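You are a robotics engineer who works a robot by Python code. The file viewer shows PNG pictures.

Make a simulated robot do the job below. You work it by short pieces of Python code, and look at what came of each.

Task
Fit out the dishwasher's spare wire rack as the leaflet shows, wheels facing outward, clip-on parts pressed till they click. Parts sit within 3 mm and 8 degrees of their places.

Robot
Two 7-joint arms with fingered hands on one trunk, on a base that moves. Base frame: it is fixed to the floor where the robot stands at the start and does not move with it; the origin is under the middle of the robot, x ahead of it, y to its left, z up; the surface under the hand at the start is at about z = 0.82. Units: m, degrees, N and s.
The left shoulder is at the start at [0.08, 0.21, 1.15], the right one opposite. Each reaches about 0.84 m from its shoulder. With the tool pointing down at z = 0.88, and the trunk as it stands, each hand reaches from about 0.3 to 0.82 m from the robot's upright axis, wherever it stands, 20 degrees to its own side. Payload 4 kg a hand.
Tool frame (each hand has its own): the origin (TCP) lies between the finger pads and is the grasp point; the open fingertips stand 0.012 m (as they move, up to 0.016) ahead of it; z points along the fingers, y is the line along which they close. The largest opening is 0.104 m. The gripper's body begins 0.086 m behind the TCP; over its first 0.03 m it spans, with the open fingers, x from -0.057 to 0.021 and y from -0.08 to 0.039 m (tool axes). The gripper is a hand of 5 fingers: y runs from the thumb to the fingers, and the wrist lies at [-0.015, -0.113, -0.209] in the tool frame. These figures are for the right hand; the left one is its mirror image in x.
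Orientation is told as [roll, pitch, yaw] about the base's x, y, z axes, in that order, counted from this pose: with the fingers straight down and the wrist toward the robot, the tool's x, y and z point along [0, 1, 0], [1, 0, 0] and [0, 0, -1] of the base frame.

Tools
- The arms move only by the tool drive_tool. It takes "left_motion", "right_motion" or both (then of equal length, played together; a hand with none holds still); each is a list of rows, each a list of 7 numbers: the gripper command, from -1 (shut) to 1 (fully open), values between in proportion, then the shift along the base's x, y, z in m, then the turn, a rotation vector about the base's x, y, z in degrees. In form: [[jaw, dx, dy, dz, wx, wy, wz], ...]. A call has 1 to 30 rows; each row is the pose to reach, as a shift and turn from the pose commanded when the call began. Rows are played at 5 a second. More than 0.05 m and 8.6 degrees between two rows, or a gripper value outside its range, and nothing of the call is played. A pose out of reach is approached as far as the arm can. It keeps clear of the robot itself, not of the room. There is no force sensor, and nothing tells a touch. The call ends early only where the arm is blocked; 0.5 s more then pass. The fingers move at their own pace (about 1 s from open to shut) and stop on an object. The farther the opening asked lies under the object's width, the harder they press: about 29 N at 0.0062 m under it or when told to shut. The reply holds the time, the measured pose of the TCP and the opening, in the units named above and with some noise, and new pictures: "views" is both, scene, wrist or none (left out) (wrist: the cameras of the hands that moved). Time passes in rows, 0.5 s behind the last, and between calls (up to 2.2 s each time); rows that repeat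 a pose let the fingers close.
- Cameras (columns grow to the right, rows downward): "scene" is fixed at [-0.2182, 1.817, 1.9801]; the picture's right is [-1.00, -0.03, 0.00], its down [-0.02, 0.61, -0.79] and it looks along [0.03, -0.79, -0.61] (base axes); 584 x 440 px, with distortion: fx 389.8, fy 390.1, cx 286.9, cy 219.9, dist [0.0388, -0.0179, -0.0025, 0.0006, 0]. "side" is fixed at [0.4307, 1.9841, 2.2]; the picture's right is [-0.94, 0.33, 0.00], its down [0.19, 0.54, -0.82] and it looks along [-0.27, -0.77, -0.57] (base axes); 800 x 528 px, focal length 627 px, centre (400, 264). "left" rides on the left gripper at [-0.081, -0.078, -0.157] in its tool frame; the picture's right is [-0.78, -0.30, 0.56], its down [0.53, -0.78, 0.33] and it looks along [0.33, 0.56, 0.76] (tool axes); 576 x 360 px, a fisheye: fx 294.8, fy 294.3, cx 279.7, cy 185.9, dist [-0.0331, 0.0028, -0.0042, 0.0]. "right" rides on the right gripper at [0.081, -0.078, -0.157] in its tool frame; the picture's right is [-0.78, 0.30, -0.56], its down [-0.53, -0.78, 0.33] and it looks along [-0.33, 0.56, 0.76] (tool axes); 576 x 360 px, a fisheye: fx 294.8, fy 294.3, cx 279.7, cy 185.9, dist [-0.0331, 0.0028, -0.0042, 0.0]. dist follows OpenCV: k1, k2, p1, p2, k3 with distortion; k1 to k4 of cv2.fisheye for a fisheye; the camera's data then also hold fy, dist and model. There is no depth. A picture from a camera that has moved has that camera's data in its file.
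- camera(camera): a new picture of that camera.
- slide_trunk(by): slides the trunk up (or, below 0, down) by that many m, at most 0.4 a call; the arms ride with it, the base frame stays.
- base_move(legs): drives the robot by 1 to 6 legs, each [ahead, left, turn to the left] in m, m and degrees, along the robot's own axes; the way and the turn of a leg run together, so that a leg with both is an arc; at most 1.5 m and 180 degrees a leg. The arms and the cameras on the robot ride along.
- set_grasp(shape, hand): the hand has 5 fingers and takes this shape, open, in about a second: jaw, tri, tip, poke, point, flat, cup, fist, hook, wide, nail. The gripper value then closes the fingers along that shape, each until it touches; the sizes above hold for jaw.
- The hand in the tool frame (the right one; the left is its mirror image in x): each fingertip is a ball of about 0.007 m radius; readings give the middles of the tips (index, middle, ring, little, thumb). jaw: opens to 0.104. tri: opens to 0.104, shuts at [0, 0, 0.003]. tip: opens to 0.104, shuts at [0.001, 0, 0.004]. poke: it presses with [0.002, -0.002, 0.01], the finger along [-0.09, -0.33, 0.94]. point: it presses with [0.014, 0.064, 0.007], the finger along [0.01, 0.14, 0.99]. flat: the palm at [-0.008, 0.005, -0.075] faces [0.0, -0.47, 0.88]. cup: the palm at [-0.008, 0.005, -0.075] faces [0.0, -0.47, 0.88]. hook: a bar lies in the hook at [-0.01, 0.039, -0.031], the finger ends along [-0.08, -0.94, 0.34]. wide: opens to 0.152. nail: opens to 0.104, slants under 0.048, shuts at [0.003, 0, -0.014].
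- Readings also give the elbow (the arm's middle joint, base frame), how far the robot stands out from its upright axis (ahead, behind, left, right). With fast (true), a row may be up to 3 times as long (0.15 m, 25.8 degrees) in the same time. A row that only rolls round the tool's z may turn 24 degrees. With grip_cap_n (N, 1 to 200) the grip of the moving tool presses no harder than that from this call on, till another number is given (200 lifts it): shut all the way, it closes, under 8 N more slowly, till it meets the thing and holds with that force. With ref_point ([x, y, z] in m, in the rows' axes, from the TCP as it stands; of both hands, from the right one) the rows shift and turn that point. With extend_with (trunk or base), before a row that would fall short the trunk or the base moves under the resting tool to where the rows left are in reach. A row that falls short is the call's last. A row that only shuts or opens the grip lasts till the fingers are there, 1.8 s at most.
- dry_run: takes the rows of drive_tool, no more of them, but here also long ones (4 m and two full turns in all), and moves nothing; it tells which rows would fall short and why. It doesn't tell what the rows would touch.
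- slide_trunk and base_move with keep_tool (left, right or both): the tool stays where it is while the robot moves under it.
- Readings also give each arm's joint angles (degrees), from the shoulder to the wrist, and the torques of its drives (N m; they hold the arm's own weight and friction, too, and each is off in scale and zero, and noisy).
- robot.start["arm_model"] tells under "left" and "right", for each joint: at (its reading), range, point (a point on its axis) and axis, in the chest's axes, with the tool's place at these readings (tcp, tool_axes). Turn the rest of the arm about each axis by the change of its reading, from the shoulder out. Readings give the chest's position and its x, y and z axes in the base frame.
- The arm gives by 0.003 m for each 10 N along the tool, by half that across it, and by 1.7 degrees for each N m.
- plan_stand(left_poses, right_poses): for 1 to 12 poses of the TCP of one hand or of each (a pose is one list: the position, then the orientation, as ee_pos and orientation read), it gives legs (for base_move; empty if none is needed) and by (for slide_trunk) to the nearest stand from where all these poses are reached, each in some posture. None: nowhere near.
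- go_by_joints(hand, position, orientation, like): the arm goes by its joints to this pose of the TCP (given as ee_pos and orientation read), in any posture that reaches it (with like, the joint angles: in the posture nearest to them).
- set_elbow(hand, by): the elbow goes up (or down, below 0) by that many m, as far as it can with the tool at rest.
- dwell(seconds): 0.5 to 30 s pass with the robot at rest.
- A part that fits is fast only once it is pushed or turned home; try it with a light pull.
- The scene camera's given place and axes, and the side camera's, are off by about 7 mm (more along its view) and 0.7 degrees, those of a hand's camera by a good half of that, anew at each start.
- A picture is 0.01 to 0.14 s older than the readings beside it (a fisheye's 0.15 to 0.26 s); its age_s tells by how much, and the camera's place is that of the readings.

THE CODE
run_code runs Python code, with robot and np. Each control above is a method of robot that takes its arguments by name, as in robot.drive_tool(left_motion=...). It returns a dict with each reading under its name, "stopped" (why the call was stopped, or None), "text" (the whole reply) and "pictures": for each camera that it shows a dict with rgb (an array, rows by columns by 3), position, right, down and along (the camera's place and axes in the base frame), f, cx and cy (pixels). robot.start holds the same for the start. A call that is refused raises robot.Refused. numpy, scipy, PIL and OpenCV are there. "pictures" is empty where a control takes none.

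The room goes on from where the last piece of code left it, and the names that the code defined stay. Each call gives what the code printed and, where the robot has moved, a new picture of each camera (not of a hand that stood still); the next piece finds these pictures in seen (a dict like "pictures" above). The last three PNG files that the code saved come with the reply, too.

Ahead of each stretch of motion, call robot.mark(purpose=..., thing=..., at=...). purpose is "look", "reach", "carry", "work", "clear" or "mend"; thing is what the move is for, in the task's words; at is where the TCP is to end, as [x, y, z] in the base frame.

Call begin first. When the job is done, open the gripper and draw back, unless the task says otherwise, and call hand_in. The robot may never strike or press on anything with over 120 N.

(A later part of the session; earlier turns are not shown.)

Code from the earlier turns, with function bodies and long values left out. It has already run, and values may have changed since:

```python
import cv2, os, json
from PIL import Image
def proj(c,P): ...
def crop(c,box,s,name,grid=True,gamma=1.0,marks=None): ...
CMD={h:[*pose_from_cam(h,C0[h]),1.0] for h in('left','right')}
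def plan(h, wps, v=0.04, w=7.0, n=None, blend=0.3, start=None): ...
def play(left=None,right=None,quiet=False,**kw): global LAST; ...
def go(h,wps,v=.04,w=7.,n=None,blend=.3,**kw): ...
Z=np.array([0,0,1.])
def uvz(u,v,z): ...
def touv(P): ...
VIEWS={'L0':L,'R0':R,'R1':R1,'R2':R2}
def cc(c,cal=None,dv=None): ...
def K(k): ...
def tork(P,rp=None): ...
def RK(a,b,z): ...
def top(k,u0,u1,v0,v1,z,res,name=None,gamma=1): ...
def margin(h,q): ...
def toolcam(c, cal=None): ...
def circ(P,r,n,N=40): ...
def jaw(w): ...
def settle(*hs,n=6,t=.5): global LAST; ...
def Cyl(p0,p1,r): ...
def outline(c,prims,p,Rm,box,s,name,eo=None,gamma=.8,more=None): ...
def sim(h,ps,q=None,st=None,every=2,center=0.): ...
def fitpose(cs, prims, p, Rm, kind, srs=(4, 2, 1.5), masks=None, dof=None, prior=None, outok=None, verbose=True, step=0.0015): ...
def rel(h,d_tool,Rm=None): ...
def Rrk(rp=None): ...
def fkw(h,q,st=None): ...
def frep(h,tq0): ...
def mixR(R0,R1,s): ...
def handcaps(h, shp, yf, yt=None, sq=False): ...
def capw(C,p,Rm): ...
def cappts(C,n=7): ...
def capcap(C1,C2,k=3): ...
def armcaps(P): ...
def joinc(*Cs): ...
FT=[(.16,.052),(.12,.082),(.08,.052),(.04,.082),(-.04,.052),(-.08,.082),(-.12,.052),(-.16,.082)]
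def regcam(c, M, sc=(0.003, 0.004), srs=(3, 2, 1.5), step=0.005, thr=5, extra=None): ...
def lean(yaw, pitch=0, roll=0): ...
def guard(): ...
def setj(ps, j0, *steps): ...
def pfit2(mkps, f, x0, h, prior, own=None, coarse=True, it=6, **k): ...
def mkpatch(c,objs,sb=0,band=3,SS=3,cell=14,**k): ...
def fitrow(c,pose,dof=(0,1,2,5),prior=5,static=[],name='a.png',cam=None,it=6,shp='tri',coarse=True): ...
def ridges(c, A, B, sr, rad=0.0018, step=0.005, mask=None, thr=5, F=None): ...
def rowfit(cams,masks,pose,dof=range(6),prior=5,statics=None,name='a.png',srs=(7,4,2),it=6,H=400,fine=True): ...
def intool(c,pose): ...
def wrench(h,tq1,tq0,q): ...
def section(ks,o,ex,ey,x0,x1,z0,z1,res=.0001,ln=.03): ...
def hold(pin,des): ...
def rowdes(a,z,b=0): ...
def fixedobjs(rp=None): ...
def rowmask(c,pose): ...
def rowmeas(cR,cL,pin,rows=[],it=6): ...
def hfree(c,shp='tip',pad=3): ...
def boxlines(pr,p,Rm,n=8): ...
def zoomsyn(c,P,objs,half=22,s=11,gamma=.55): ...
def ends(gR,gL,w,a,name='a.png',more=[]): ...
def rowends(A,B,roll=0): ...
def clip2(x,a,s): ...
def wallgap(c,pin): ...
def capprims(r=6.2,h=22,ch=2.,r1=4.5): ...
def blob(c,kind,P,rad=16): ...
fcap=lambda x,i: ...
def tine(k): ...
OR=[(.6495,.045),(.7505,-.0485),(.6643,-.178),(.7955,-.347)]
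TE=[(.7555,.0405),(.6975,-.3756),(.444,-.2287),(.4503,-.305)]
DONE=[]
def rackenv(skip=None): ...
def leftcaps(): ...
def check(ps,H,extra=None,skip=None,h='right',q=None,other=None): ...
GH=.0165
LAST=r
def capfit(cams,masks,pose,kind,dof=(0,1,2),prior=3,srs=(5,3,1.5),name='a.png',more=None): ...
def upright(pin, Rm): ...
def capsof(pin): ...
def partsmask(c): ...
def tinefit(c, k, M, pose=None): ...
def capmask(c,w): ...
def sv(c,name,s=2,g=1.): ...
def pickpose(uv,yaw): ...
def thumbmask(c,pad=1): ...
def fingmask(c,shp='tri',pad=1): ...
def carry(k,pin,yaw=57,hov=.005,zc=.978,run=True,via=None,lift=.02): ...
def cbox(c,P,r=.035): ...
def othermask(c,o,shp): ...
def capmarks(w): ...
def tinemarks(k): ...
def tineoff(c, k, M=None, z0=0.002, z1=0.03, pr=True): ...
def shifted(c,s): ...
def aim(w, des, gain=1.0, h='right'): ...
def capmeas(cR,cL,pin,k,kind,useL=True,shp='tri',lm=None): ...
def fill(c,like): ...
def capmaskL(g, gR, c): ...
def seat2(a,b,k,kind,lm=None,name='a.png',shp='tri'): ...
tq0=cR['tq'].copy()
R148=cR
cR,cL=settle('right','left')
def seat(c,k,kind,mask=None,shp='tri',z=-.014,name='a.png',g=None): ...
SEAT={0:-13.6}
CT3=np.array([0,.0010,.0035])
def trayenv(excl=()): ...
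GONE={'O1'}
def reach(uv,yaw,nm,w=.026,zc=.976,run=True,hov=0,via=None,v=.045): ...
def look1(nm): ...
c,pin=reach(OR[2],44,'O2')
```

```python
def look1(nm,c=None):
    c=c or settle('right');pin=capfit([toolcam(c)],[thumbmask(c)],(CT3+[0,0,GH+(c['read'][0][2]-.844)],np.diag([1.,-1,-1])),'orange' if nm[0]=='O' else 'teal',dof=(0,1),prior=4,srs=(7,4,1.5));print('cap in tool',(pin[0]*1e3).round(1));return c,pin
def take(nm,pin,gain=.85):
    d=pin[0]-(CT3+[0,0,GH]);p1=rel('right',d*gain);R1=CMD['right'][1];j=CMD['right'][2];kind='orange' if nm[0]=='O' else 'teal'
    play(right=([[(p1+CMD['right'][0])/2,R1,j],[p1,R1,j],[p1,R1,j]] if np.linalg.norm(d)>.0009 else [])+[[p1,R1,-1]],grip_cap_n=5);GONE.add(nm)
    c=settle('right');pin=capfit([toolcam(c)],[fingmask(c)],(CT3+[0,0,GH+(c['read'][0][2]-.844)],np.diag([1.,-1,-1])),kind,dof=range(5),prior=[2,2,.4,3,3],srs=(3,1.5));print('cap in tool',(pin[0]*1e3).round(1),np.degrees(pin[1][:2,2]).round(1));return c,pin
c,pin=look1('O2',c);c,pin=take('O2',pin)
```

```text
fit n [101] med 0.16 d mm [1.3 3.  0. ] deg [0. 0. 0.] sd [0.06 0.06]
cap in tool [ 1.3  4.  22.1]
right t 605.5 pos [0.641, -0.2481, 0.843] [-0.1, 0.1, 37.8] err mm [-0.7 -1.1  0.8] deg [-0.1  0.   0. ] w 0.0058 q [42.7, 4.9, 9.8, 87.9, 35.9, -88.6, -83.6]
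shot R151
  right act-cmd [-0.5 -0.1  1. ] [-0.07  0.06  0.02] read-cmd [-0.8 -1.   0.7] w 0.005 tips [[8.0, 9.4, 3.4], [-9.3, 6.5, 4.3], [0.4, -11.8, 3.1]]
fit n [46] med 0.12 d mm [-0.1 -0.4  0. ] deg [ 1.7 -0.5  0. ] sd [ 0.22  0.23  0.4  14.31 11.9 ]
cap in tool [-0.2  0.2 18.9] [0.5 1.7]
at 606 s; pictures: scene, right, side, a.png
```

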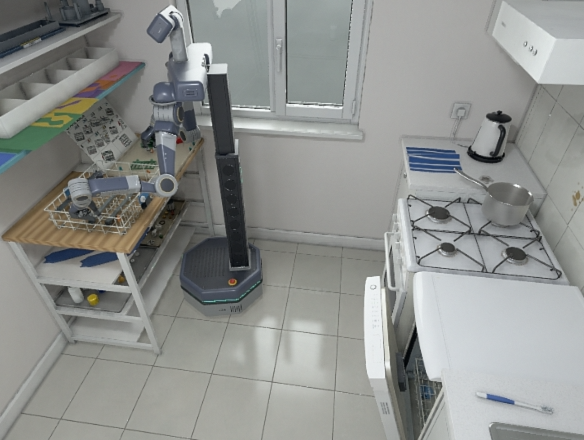

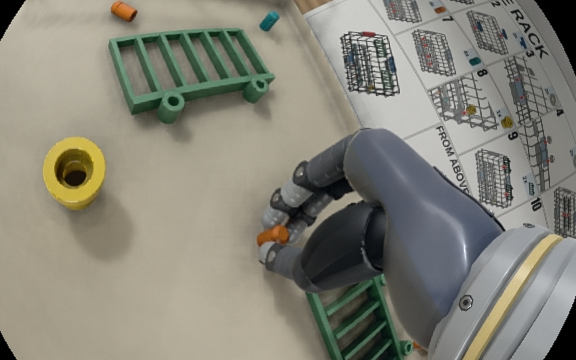

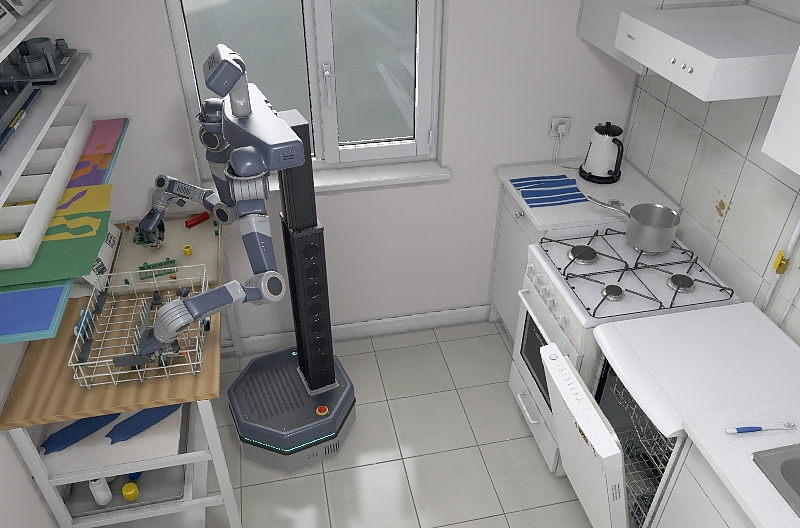

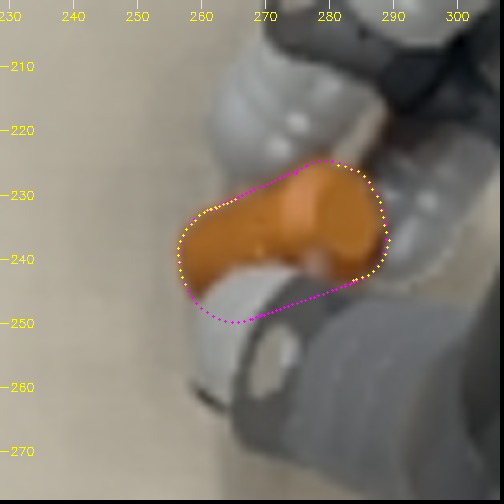

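```python
UP=np.diag([1.,-1,-1])
def carry(k,pin,yaw=57,hov=.0055,zc=.978,run=True,via=None,lift=.025,bias=(.0016,-.0012,0),pre=()):
    p=CMD['right'][0];Rm=lean(yaw);pT=RK(*(tine(k)+[0,0,hov]+bias))-Rm@pin[0];pv=uvz(min(touv(p)[0],.66),.04,zc-.004) if via is None else via
    ps=plan('right',[(p+Z*lift,None,None,.014)]+list(pre)+[(pv,Rm if pre else mixR(CMD['right'][1],Rm,.8),None,.04),(pT*[1,1,0]+Z*zc,Rm,None),(pT,None,None,.018)],v=.042,w=7.5,blend=.3)
    H=handcaps('right','tri',8,11);check(ps,H,capsof(pin),skip=k);E=trayenv();print('tray',min((capcap(capw(joinc(H,capsof(pin)),x[0],x[1]),E,1)[0] for x in ps),key=lambda x:x[2]))
    if run:
        robot.mark(purpose='carry',thing=('orange' if FT[k][1]<.06 else 'teal')+' cap',at=(pT-Z*(hov+.012)).tolist());play(right=ps)
    return ps
ps=carry(2,pin,52);cR,cL=settle('right','left');w,pin1,gR,gL=capmeas(cR,cL,pin,2,'orange',useL=False)
```

```text
24 rows; rack ('ix1', 'ftine', 12.1) other ('cam', 'upper', 85.1) env (5, 'table') margin 23 err 0 q [-37.  34. -43.  70.  -1. -68.  43.]
tray ('cap', 'sleeve', 57.5)
right t 611.2 pos [0.5657, 0.3695, 0.9064] [0.4, 0.1, 43.7] err mm [-0.6 -1.2  0.1] deg [ 0.2  0.3 -0.1] w 0.0028 q [-35.8, 34.5, -44.9, 71.5, -1.0, -68.7, 44.1]
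shot R152
  right act-cmd [ 0.3 -0.8 -0.2] [ 0.15  0.25 -0.13] read-cmd [-0.6 -1.   0.3] w 0.0028 tips [[9.0, 8.9, 4.4], [-8.3, 6.8, 3.7], [0.2, -10.8, 2.8]]
shot L125
  left act-cmd [ 0.3  1.1 -1.7] [-0.27 -0.09  0.34] read-cmd [-1.  -0.6 -1.2] w 0.0379 tips [[0.2, 25.2, 3.7], [8.8, -3.1, -47.3], [0.5, -26.0, 3.1]]
fitrack n 188 med 0.19 uvz [0.6485 0.3467 0.829 ] yaw -8.15 []
reg R152 319 shift(a,b,z) [-1.9  0.3 -0. ] [-0.04  0.03 -0.07]
fit n [37] med 0.10 d mm [ 0.6  0.3 -0. ] deg [5.1 1.7 0. ] sd [ 0.26  0.27  0.49 17.64 13.36]
  right alone [-1.15 -1.62  5.32] tilt [5.5 4.5] in tool [ 0.7 -0.5 18.8]
fitrack n 545 med 0.11 uvz [0.6478 0.3482 0.8284] yaw -8.23 []
reg L125 931 shift(a,b,z) [-1.8 -1.6 -0.2] [ 0.   -0.16  0.05]
at 612 s; pictures: scene, right, side, c.png, a.png
```

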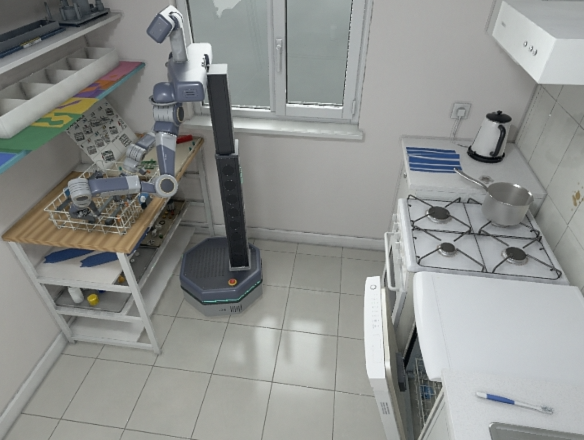

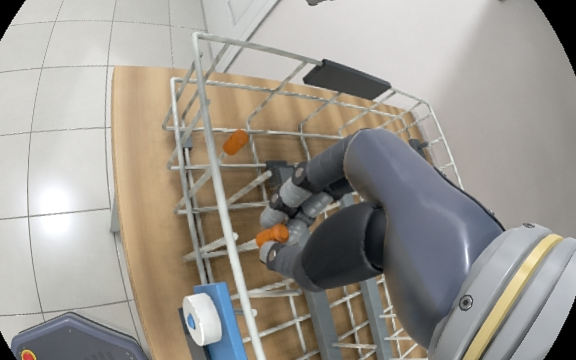

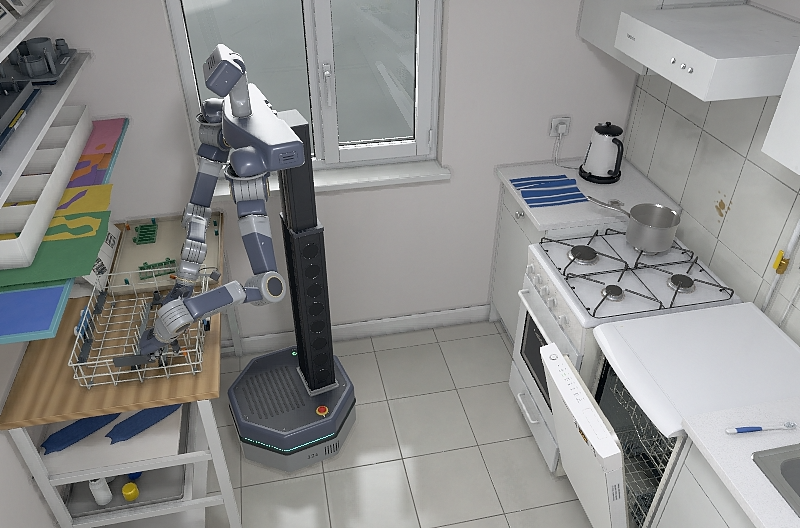

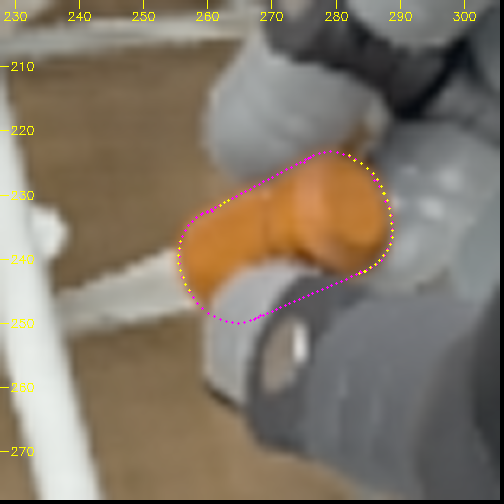

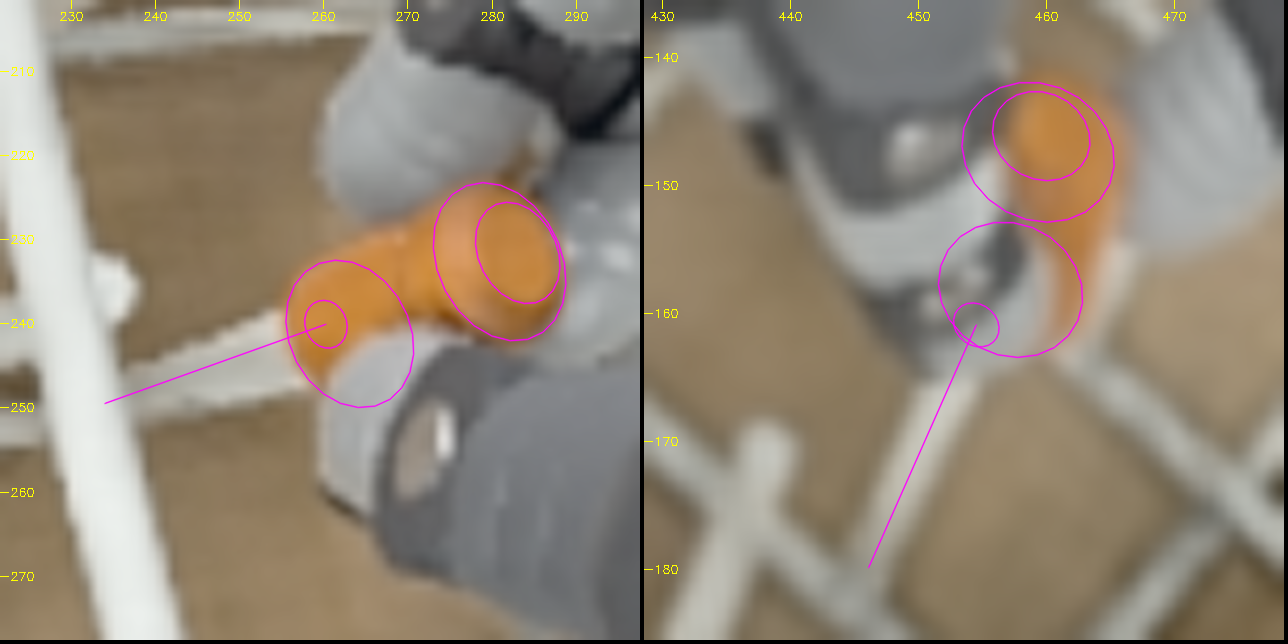

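```python
def rightedge(g,w,d=1.):
    # keeps the edge points on the picture's right of the cap's axis
    a,b=proj(g,np.array([w[0],w[0]+w[1][:,2]*.02]));n=np.array([-(b-a)[1],(b-a)[0]]);n/=np.linalg.norm(n);n*=np.sign(n[0]);return lambda uv,P:(uv-a)@n>d
def joint(cR,gR,gL,w,k,kind,name='a.png',useR=False):
    t=RK(*tine(k));sL=tineoff(gL,k,None,.004,.03,pr=False);sR=tineoff(gR,k,capmask(gR,w),.002,.03,pr=False) if useR else np.zeros(3);print('  tine offs',(sL@Rrk()*1e3).round(1),(sR@Rrk()*1e3).round(1));g2=shifted(gL,-sL);g1=shifted(gR,-sR)
    w=capfit([g1,g2],[fingmask(cR),rightedge(g2,w)],(w[0],np.eye(3)),kind,dof=range(5),prior=[2,2,.5,3,3],srs=(2.5,1.5),name=name,more=tinemarks(k))
    print('  both',((w[0]-t)@Rrk()*1e3).round(2),'tilt',np.degrees(w[1][:,2]@Rrk())[:2].round(1));return w
w2=joint(cR,gR,gL,w,2,'orange')
```

```text
tine offs [0.1 0.  0. ] [0. 0. 0.]
fit n [33, 43] med 0.14 d mm [0.6 0.8 0.9] deg [-3.2  3.4  0. ] sd [ 0.08  0.11  0.15 14.37 11.2 ]
  both [-1.29 -1.53  6.23] tilt [2.9 3.7]
at 612 s; pictures: a.png
```

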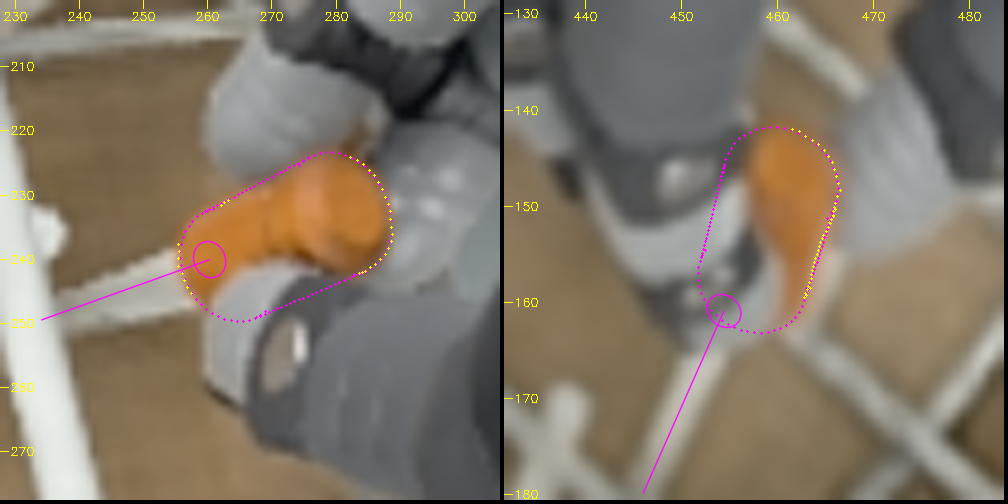

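```python
def insert(k,w,cR,h='right'):
    t=RK(*tine(k));r0=cR['read'][0];tq0=cR['tq'];foot=lambda:w[0]+np.array(LAST[h+'_ee_pos'])-r0
    go(h,[(CMD[h][0]+(t+Z*.0022-w[0])*[.9,.9,1],None,None)],n=3,quiet=True);e=foot()-t;print('over',(e@Rrk()*1e3).round(1))
    if np.hypot(*e[:2])>.0013:
        go(h,[(CMD[h][0]-e*[.8,.8,0],None,None)],n=2,quiet=True);e=foot()-t;print('over',(e@Rrk()*1e3).round(1))
    p1=CMD[h][0]-e*[.7,.7,0];go(h,[(p1-Z*.001,None,None),(p1-Z*(e[2]+.0045),None,None)],n=3,quiet=True);e=foot()-t;print('in',(e@Rrk()*1e3).round(1),end='');F=frep(h,tq0)
    return e,F
e,F=insert(2,w2,cR);c=settle('right');wq,pq,gq,_=capmeas(c,None,pin1,2,'orange')
```

```text
over [-0.2  0.2  1.2]
in [-1.2  2.5 -3.2]  F(a,b,z) [ 0.   0.7 -0.8] err [-1.7  1.7  0.6] w 0.0026
shot R153
  right act-cmd [-0.5  0.   0.3] [ 0.18  0.25 -0.21] read-cmd [-1.4  1.9  0.6] w 0.0042 tips [[9.0, 8.9, 4.4], [-7.9, 6.3, 3.9], [-0.7, -11.1, 3.7]]
fitrack n 174 med 0.20 uvz [0.6485 0.3465 0.8298] yaw -8.22 []
reg R153 300 shift(a,b,z) [-2.   0.3 -0.9] [-0.06 -0.02  0.01]
fit n [37] med 0.15 d mm [-0.3  0.4 -0. ] deg [-1.9 -1.4  0. ] sd [ 0.27  0.28  0.49 19.31 15.12]
  right alone [ 0.24  0.57 -4.8 ] tilt [3.2 3.9] in tool [ 0.1  0.3 18.8]
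at 614 s; pictures: scene, right, side, c.png, a.png
```

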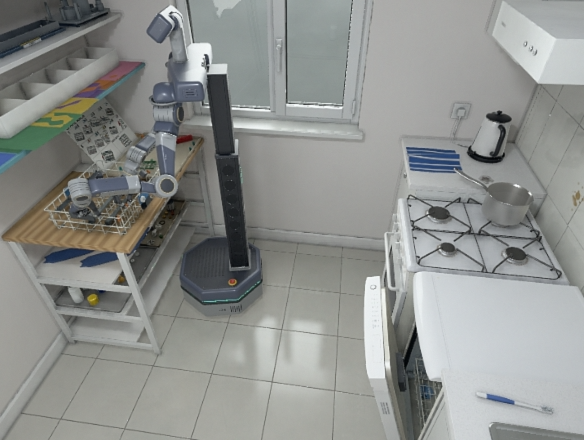

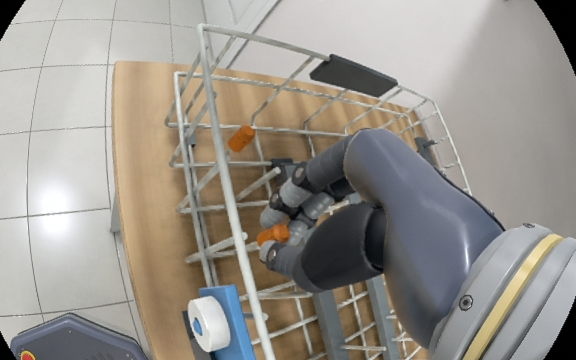

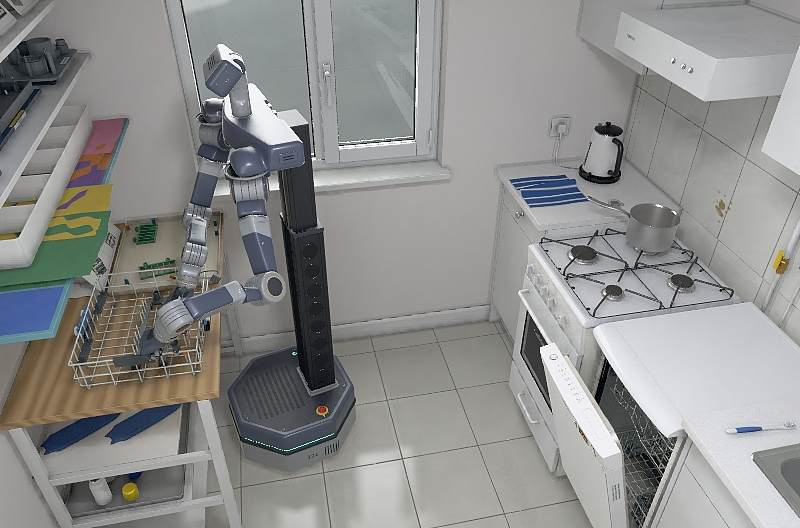

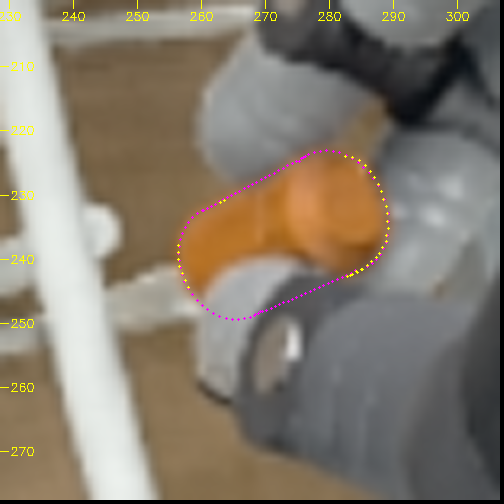

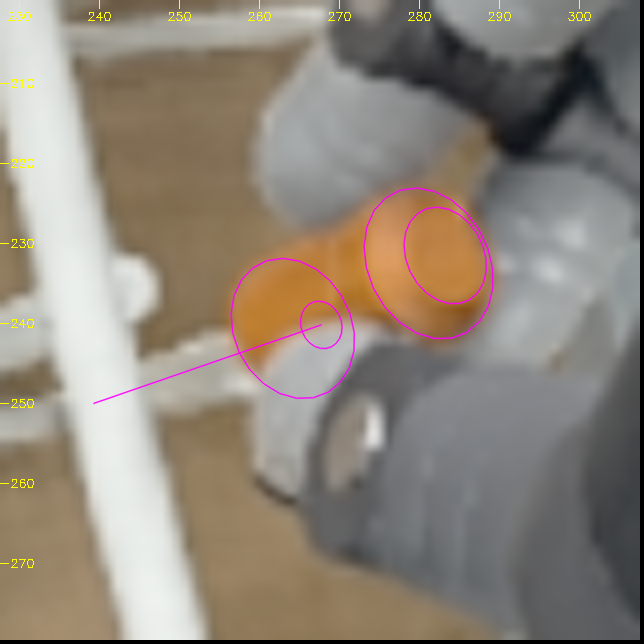

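```python
def finish(k,w,g,kind,zp=.013):
    h='right';t=RK(*tine(k));Rm=CMD[h][1];off=CMD[h][0]-g['pose'][0];tq0=g['tq'];mid=w[0]+w[1][:,2]*.008
    p1=CMD[h][0]+(t-mid)*[1,1,0]*.8+Z*(t[2]-.011-w[0][2]);pP=t-Rm@np.array([-.001,-.0012,0])+off*[1,1,0]
    ps=plan(h,[(p1,None,None)],n=3);ps+=[[p1,Rm,jaw(.019)]]*2;play(right=ps[:3],quiet=True);frep(h,tq0)
    up=plan(h,[((p1+pP)/2*[1,1,0]+Z*(t[2]+.028),None,None)],n=4,start=ps[-1]);play(right=ps[3:]+up,quiet=True,grip_cap_n=20)
    robot.mark(purpose='work',thing=kind+' cap',at=(pP+Z*.02).tolist())
    a=[pP+Z*.0275,Rm,-1];ps=[a,a]+plan(h,[(pP+Z*zp,None,None)],n=5,start=a);check(ps,handcaps(h,'tri',5,5),skip=k)
    play(right=ps,quiet=True);F=frep(h,tq0)
    robot.mark(purpose='clear',thing=kind+' cap',at=(pP+Z*.035).tolist());go(h,[(pP+Z*.035,None,None)],n=4,quiet=True)
    c=settle(h);s=seat(c,k,kind);SEAT[k]=round(float((s[0]-t)[2]*1e3),2);return c
c=finish(2,wq,gq,'orange');seat(c,0,'orange',name='b.png')
```

```text
F(a,b,z) [ 0.5  1.4 -1.3] err [-0.5 -1.2 -0.4] w 0.0043
7 rows; rack ('ix1', 'ftine', 7.8) other ('cam', 'upper', 102.7) env (64, 'table') margin 46 err 0 q [-36.  34. -44.  69.  -1. -66.  44.]
  F(a,b,z) [-0.7 -3.2 10.4] err [-0.9  1.1  6.1] w 0.0
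shot R154
  right act-cmd [-0.9 -1.2  0.1] [-0.13  0.07  0.01] read-cmd [-1.3 -1.1 -0.1] w 0.0 tips [[9.1, 2.6, 4.4], [-7.8, 1.6, 3.3], [1.3, -2.3, 2.0]]
fitrack n 194 med 0.17 uvz [0.6487 0.3472 0.8296] yaw -8.09 []
reg R154 328 shift(a,b,z) [-2.1 -0.3 -0.7] [-0.01  0.06 -0.11]
  seat R154 2 [ -0.01   0.12 -13.89] 23
fitrack n 194 med 0.17 uvz [0.6487 0.3472 0.8296] yaw -8.09 []
reg R154 328 shift(a,b,z) [-2.1 -0.3 -0.7] [-0.01  0.06 -0.11]
  seat R154 0 [  0.06  -0.07 -14.14] 109
at 622 s; pictures: scene, right, side, a.png, b.png
```

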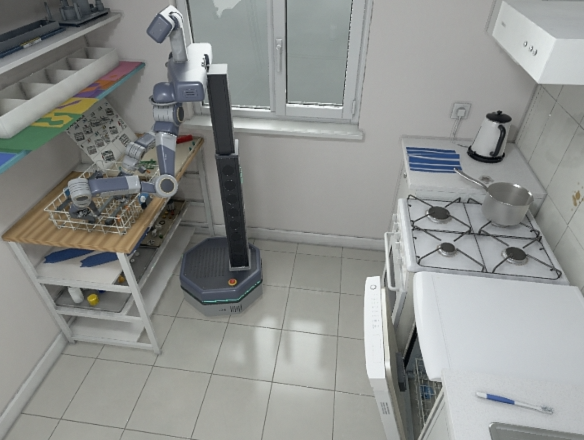

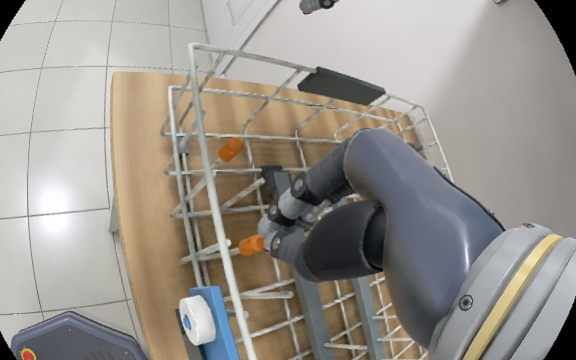

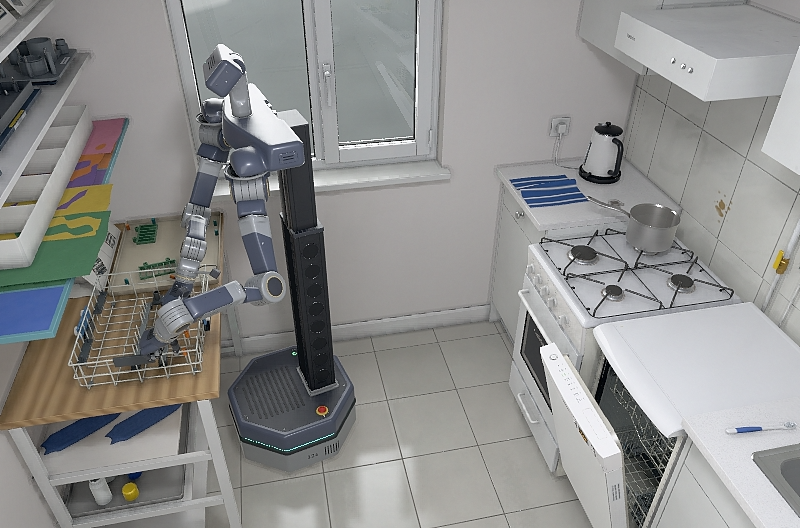

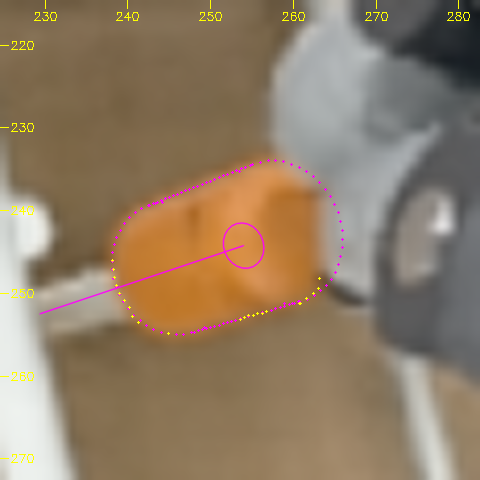

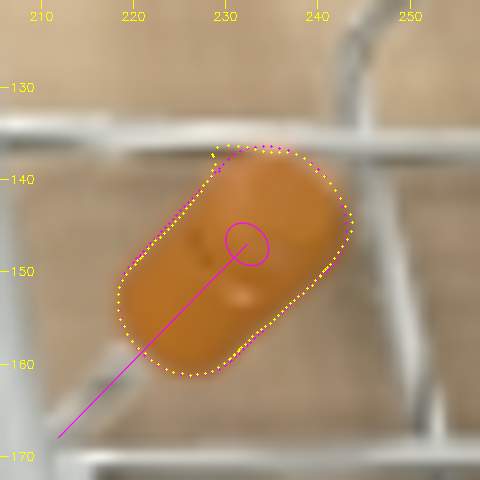

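```python
DONE.append(2)
def OC(im): r,g,b=im[...,0],im[...,1],im[...,2];return ((r-b)/(r+g+b+30)-.14)/.24
g=regcam(c,hfree(c,'tri')[1]|partsmask(cc(c)))
for k in(0,2): seat(c,k,OC,g=g,name='c.png')
def bestviews(P,n=6,hand=None,names=None):
    out=[]
    for k,v in VIEWS.items():
        if k[0] not in 'RL' or (hand and k[0]!=hand): continue
        c_=cc(v);d=P-c_['position'];q=proj(c_,P)
        if d@c_['along']<0 or not(8<q[0]<568 and 8<q[1]<352) or np.hypot(q[0]-280,q[1]-186)>300: continue
        x=q[0] if k[0]=='R' else 560-q[0]
        if x>300 and q[1]>125+max(0,x-400)*.9 and not(x<400 and q[1]>300): continue
        out.append((round(float(np.linalg.norm(d)),3),k,q.round().tolist()))
    return sorted(out)[:n]
print(bestviews(uvz(*OR[3],.835),12))
```

```text
fitrack n 194 med 0.17 uvz [0.6487 0.3472 0.8296] yaw -8.09 []
reg R154 328 shift(a,b,z) [-2.1 -0.3 -0.7] [-0.01  0.06 -0.11]
  seat R154 0 [  0.06  -0.07 -14.14] 110
  seat R154 2 [ -0.     0.03 -14.03] 88
[(0.289, 'R84', [184.0, 54.0]), (0.389, 'R1', [236.0, 338.0]), (0.394, 'R33', [342.0, 56.0]), (0.412, 'R32', [320.0, 77.0]), (0.412, 'R34', [325.0, 72.0]), (0.423, 'R74', [327.0, 305.0]), (0.448, 'R3', [328.0, 302.0]), (0.484, 'R92', [282.0, 91.0]), (0.534, 'R35', [510.0, 200.0]), (0.534, 'R36', [510.0, 200.0]), (0.544, 'R11', [400.0, 49.0]), (0.544, 'R16', [353.0, 29.0])]
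at 622 s; pictures: c.png
```

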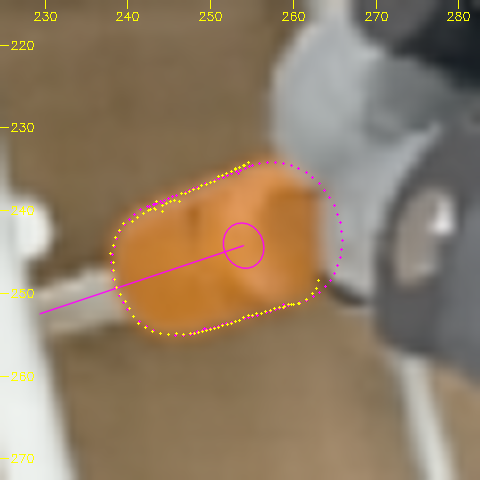

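```python
T=[]
P=uvz(*OR[3],.824);mk=[circ(P,.00645,Z,24),circ(P+Z*.0206,.00645,Z,24),np.array([uvz(.809,v,.843) for v in np.linspace(-.39,-.25,12)]),np.array([uvz(u,-.395,.843) for u in np.linspace(.72,.809,12)])]
for k in('R84','R1','R74','R92'):
    c_=K(k);b,s=cbox(c_,P+Z*.01,.06);o=crop(c_,b,s*.7,'a.png',marks=mk,gamma=.8);T.append(np.pad(o,((0,564-o.shape[0]),(0,564-o.shape[1]),(0,0))))
Image.fromarray(np.vstack([np.hstack(T[:2]),np.hstack(T[2:])])).save('a.png');sv(VIEWS['R84'],'b.png');sv(VIEWS['R92'],'c.png')
print(robot.start['arm_model']['right'])
```

```text
{'at': [46.78, 73.49, -32.11, 101.22, 52.5, -115.45, 20.83], 'range': [[-107.0, 107.0], [-66.0, 124.0], [-147.0, 147.0], [2.0, 147.0], [-164.0, 164.0], [-115.0, 115.0], [-172.0, 172.0]], 'point': [[0.0764, -0.2086, 0.0706], [0.0766, -0.2087, 0.0006], [0.1358, -0.2716, -0.0248], [0.2628, -0.4222, -0.1002], [0.2873, -0.3783, -0.0159], [0.3712, -0.3127, 0.158], [0.4136, -0.3127, 0.1023]], 'axis': [[0.0029, -0.0011, -1.0], [-0.7288, -0.6848, -0.0014], [0.6574, -0.699, -0.2815], [-0.5153, -0.6896, 0.5089], [0.4113, 0.3219, 0.8527], [0.2827, -0.9345, 0.2164], [0.6056, -0.001, -0.7957]], 'slides': [False, False, False, False, False, False, False], 'tcp': [0.4857, -0.2979, -0.0507], 'tool_axes': [[0.0003, 1.0, -0.0011], [1.0, -0.0003, 0.0048], [0.0048, -0.0011, -1.0]]}
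at 622 s; pictures: a.png, b.png, c.png
```

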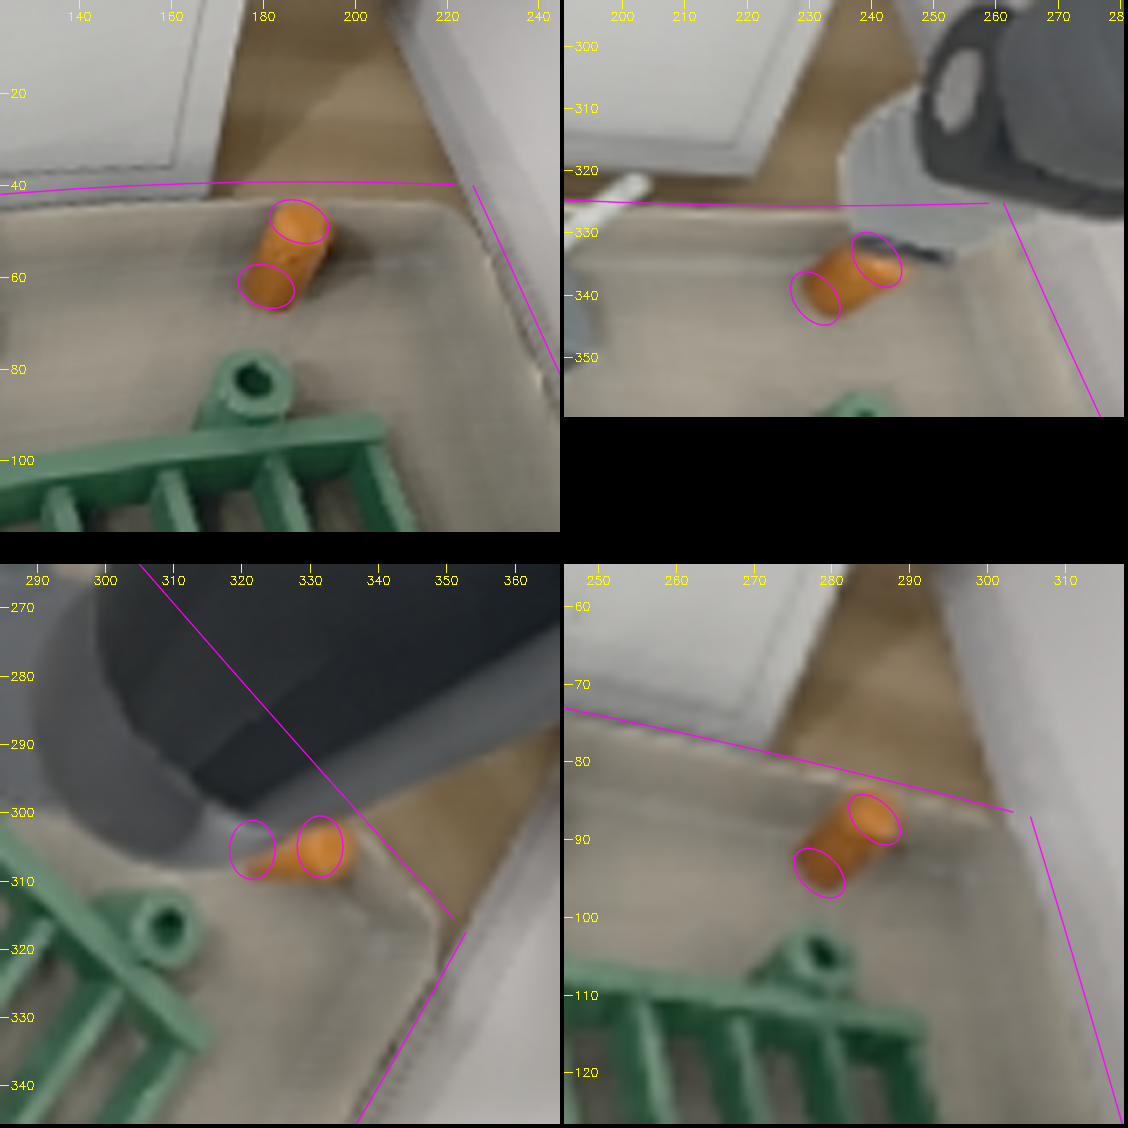

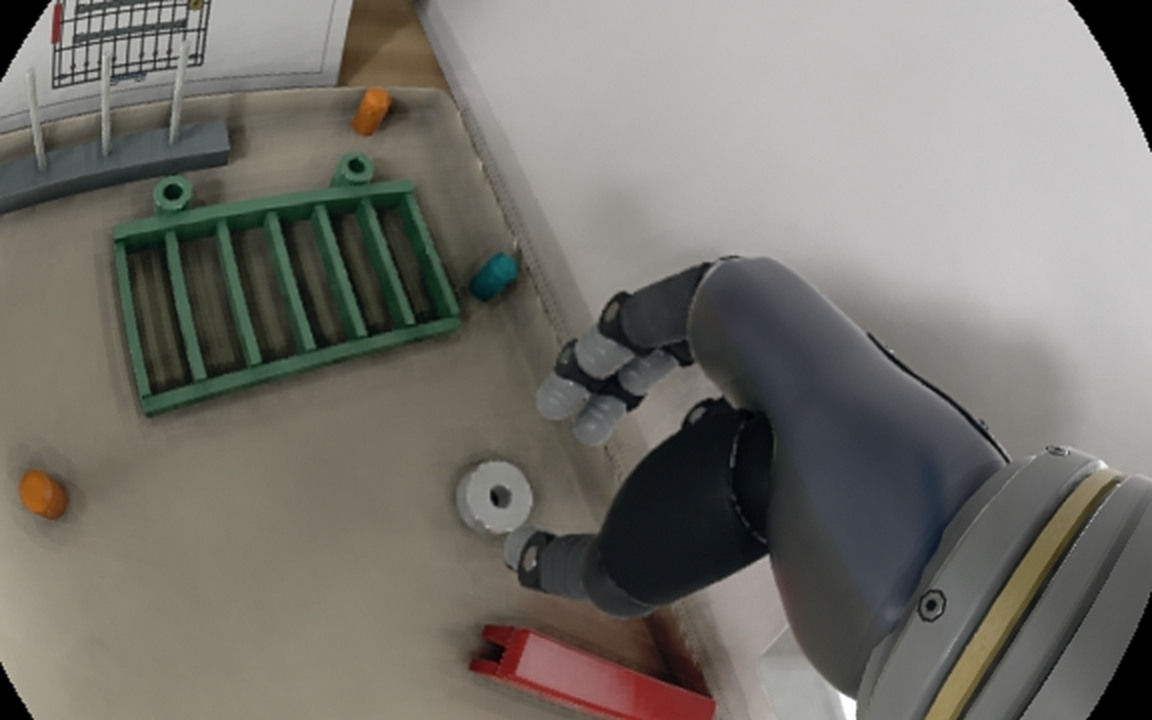

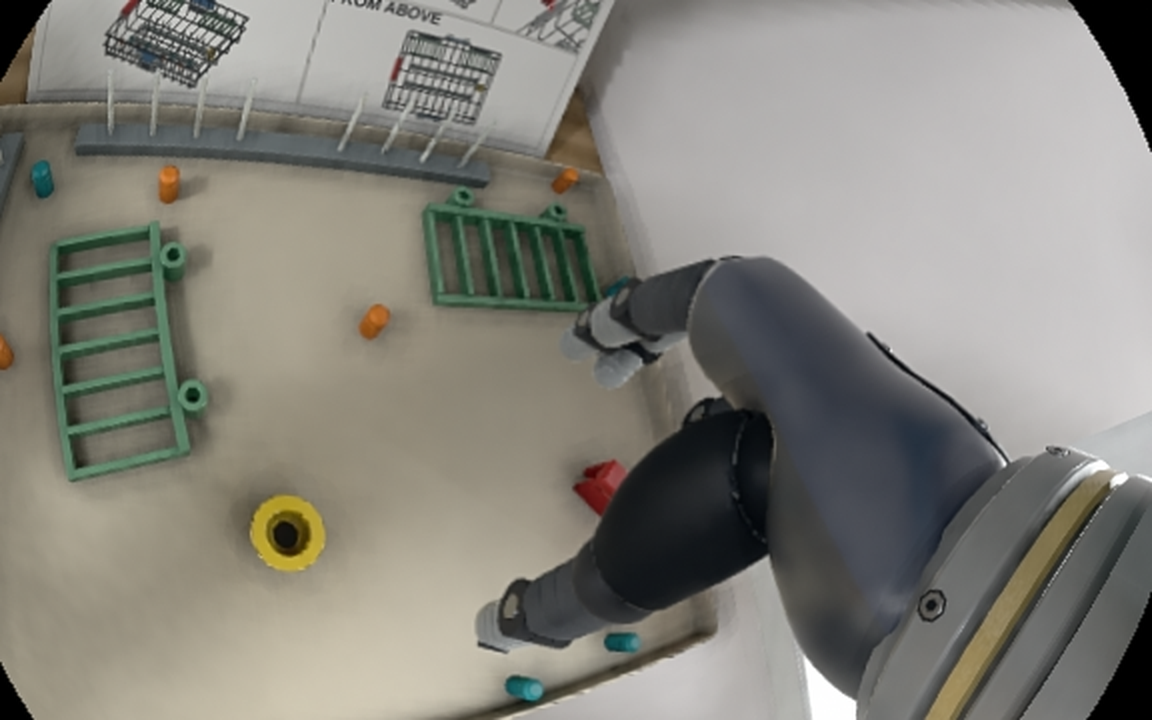

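```python
T=[]
for k in('R84','R92','R1','R33','R133','R134','R150'):
    c_=K(k);im=top(c_,.785,.835,-.42,.12,.840,.0004,gamma=.8);cv2.putText(im,k+' cam '+str(touv(c_['position']).round(2)),(500,115),0,.5,(255,0,255),1);T.append(im)
Image.fromarray(np.vstack(T)).save('a.png')
```

```text
at 622 s; pictures: a.png
```

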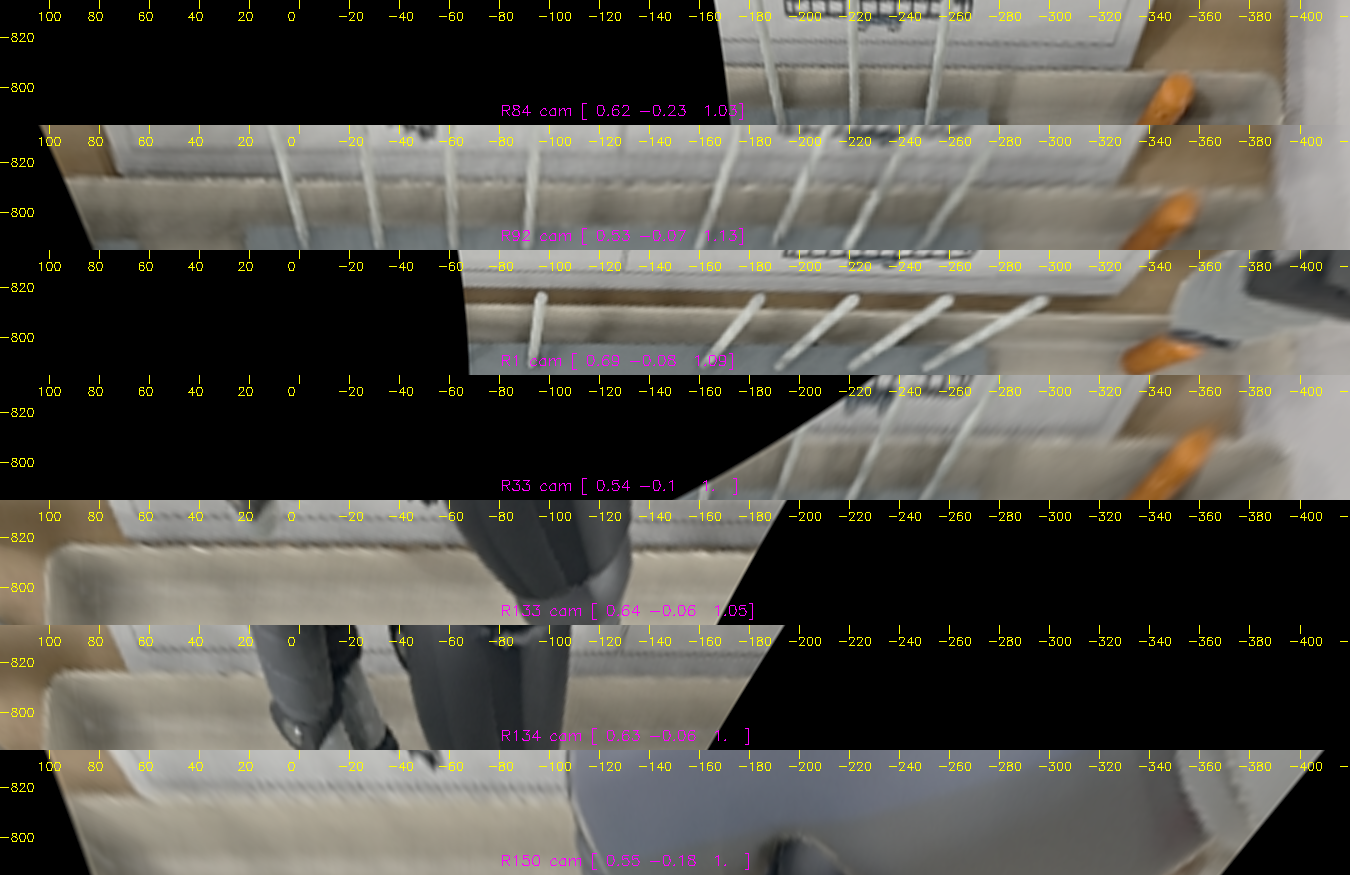

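```python
T=[]
for k in('R84','R92','R1','R3','R33','R11'):
    c_=K(k);im=top(c_,.42,.83,-.42,-.345,.840,.0005,gamma=.8);cv2.putText(im,k,(30,60),0,.6,(255,0,255),1);T.append(im)
Image.fromarray(np.hstack(T)).save('a.png')
for P in (uvz(*TE[1],.835),uvz(*TE[2],.835),uvz(*TE[3],.835)): print(bestviews(P,8))
```

```text
[(0.258, 'R84', [246.0, 138.0]), (0.359, 'R33', [377.0, 124.0]), (0.514, 'R11', [428.0, 98.0]), (0.516, 'R12', [428.0, 97.0]), (0.516, 'R14', [427.0, 98.0]), (0.518, 'R16', [385.0, 75.0]), (0.52, 'R17', [393.0, 69.0]), (0.52, 'R18', [395.0, 69.0])]
[(0.348, 'R92', [262.0, 343.0]), (0.421, 'R0', [141.0, 308.0]), (0.448, 'L52', [450.0, 211.0]), (0.493, 'L12', [265.0, 350.0]), (0.493, 'L13', [265.0, 351.0]), (0.496, 'L51', [450.0, 220.0]), (0.535, 'L11', [282.0, 348.0]), (0.709, 'L42', [206.0, 29.0])]
[(0.387, 'R92', [311.0, 321.0]), (0.437, 'R0', [189.0, 333.0]), (0.515, 'L52', [433.0, 197.0]), (0.563, 'L51', [435.0, 206.0]), (0.782, 'L42', [199.0, 24.0]), (0.783, 'L43', [199.0, 24.0]), (0.783, 'L44', [199.0, 24.0]), (0.784, 'L27', [199.0, 23.0])]
at 622 s; pictures: a.png
```

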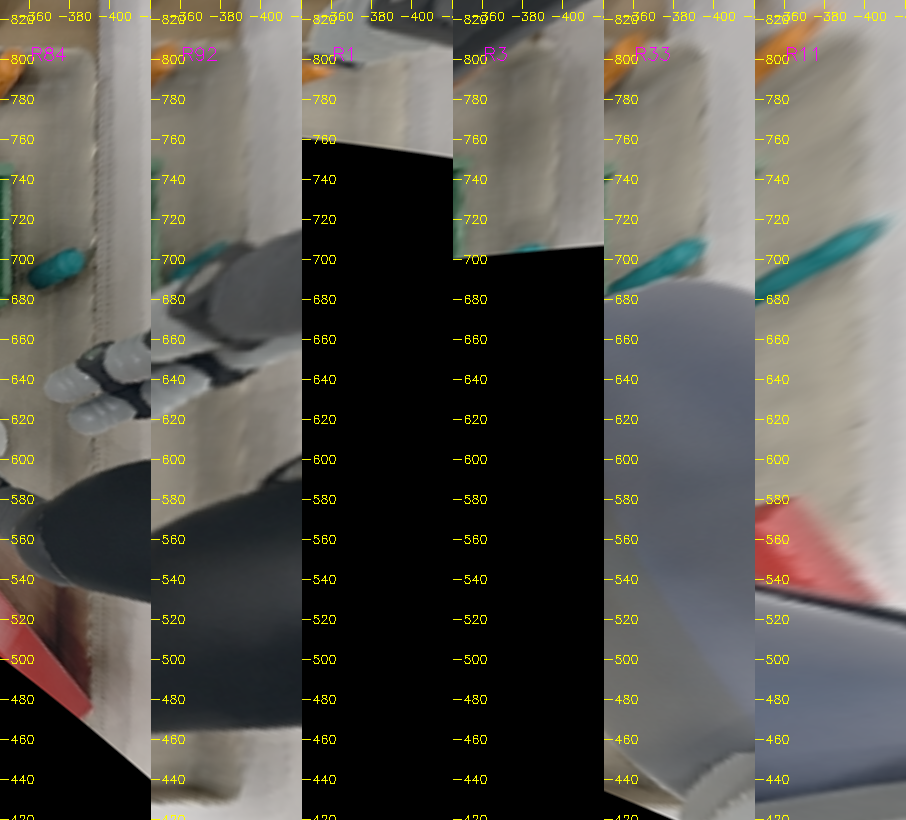

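```python
def envclear(C,rack=True,tray=True):
    P,r,ix=cappts(C,5);T=touv(P);out={}
    def bx(T,lo,hi): return np.linalg.norm(np.maximum(np.maximum(np.array(lo)-T,T-np.array(hi)),0),axis=1)-r
    out['table']=bx(T,(.43,-.47,.78),(1.1,.62,.82)).min()+.02;out['wall']=(1.027-T[:,0]-r).min();out['rwall']=(T[:,1]+.46-r).min();out['shelf']=bx(T,(.68,-.5,1.25),(1.1,.7,1.6)).min()
    out['sill']=bx(T,(-.5,-.5,.91),(.52,-.41,.955)).min()
    if tray: out['tray']=bx(T,(.436,-.39,.8),(.81,.10,.89)).min()
    if rack: out['rack']=bx(tork(P),(-.2,-.222,-.01),(.2,.222,.115)).min()
    out['leaf']=np.where((T[:,1]<.075+r)&(T[:,1]>-.335-r),((.83+(T[:,2]-.82)*.6)-T[:,0])*.857-r,9).min()
    k=min(out,key=out.get);return round(out[k]*1e3),k
H3=handcaps('right','tri',16,17);q0=np.array(LAST['right_joint angles'])
for nm,uv,yaws in(('O3',OR[3],(-90,-100,-108)),('T1',TE[1],(0,15)),('T2',TE[2],(75,-75)),('T3',TE[3],(65,75,-70))):
    for y in yaws:
        ps=reach(uv,y,nm,w=.018,run=False) if 0 else None
        pG,Rm=pickpose(uv,y);p=CMD['right'][0];R0=CMD['right'][1]
        ps=plan('right',[(p*[1,1,0]+Z*.976,None,None,.025),(uvz(min(uv[0],.64),.06,.973),mixR(R0,Rm,.4),None),(pG+Z*.055,Rm,None),(pG,None,None,.016)],v=.045,w=7.5,blend=.35)
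        o=sim('right',ps,every=0,center=.05);q,P,_,_=o[-1];A=joinc(capw(H3,pG,Rm),armcaps(P))
        print(nm,y,q.round(),'margin',min(round(margin('right',x[0])) for x in o),'err %.0f'%(np.linalg.norm(fkw('right',q)[0]-pG)*1e3),envclear(A,False,False),min(envclear(joinc(capw(H3,x[2],x[3]),armcaps(x[1])),False,False) for x in o),'elbow',touv(P[3]).round(2),capcap(capw(H3,pG,Rm),trayenv([nm]),2))
```

```text
O3 -90 [ 23.  36.  21.  49. -48. -69.  72.] margin 23 err 0 (32, 'leaf') (32, 'leaf') elbow [ 0.51 -0.09  1.07] [('ix0', 'wall', -5.7), ('ix0', 'wall', 0.8)]
O3 -100 [ 20.  41.  30.  43. -57. -72.  81.] margin 21 err 0 (24, 'leaf') (24, 'leaf') elbow [ 0.54 -0.09  1.08] [('ix0', 'wall', -3.0), ('th0', 'wall', -0.9)]
O3 -108 [ 19.  46.  38.  36. -65. -74.  89.] margin 20 err 0 (17, 'leaf') (17, 'leaf') elbow [ 0.56 -0.08  1.1 ] [('th0', 'wall', -3.3), ('ix0', 'wall', -0.6)]
T1 0 [ 52.  23.  22.  68.  25. -72. -66.] margin 23 err 0 (22, 'rwall') (22, 'rwall') elbow [ 0.44 -0.13  1.04] [('md0', 'wall', 0.2), ('md0', 'wall', 4.2)]
T1 15 [ 59.  28.  15.  60.  29. -79. -79.] margin 23 err 0 (-7, 'rwall') (-7, 'rwall') elbow [ 0.44 -0.16  1.05] [('th0', 'wall', 3.5), ('md0', 'wall', 4.4)]
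T2 75 [ -27.  -46.   67.   92.   78.  -88. -112.] margin 5 err 0 (33, 'table') (33, 'table') elbow [ 0.17 -0.2   1.11] [('th0', 'wall', -7.8), ('ix0', 'wall', -7.0)]
T2 -75 [ 30. -46.   8. 118. -29. -52.  67.] margin 2 err 0 (33, 'table') (33, 'table') elbow [0.14 0.   1.13] [('th0', 'wall', -7.8), ('md0', 'wall', -7.0)]
T3 65 [ -36.  -46.   81.   78.   82.  -89. -114.] margin 5 err 0 (-2, 'rwall') (-2, 'rwall') elbow [ 0.19 -0.22  1.11] [('th0', 'wall', -4.5), ('th0', 'wall', 1.6)]
T3 75 [ -41.  -48.   80.   77.   83.  -92. -120.] margin 5 err 0 (-6, 'rwall') (-6, 'rwall') elbow [ 0.2  -0.24  1.12] [('th0', 'wall', -1.6), ('ix0', 'wall', -0.7)]
T3 -70 [ 19. -40.  30. 112.  -8. -49.  48.] margin 0 err 0 (33, 'table') (33, 'table') elbow [ 0.15 -0.04  1.1 ] [('th0', 'wall', -3.1), ('md0', 'wall', 0.8)]
at 622 s; pictures: none, as the robot has not moved
```

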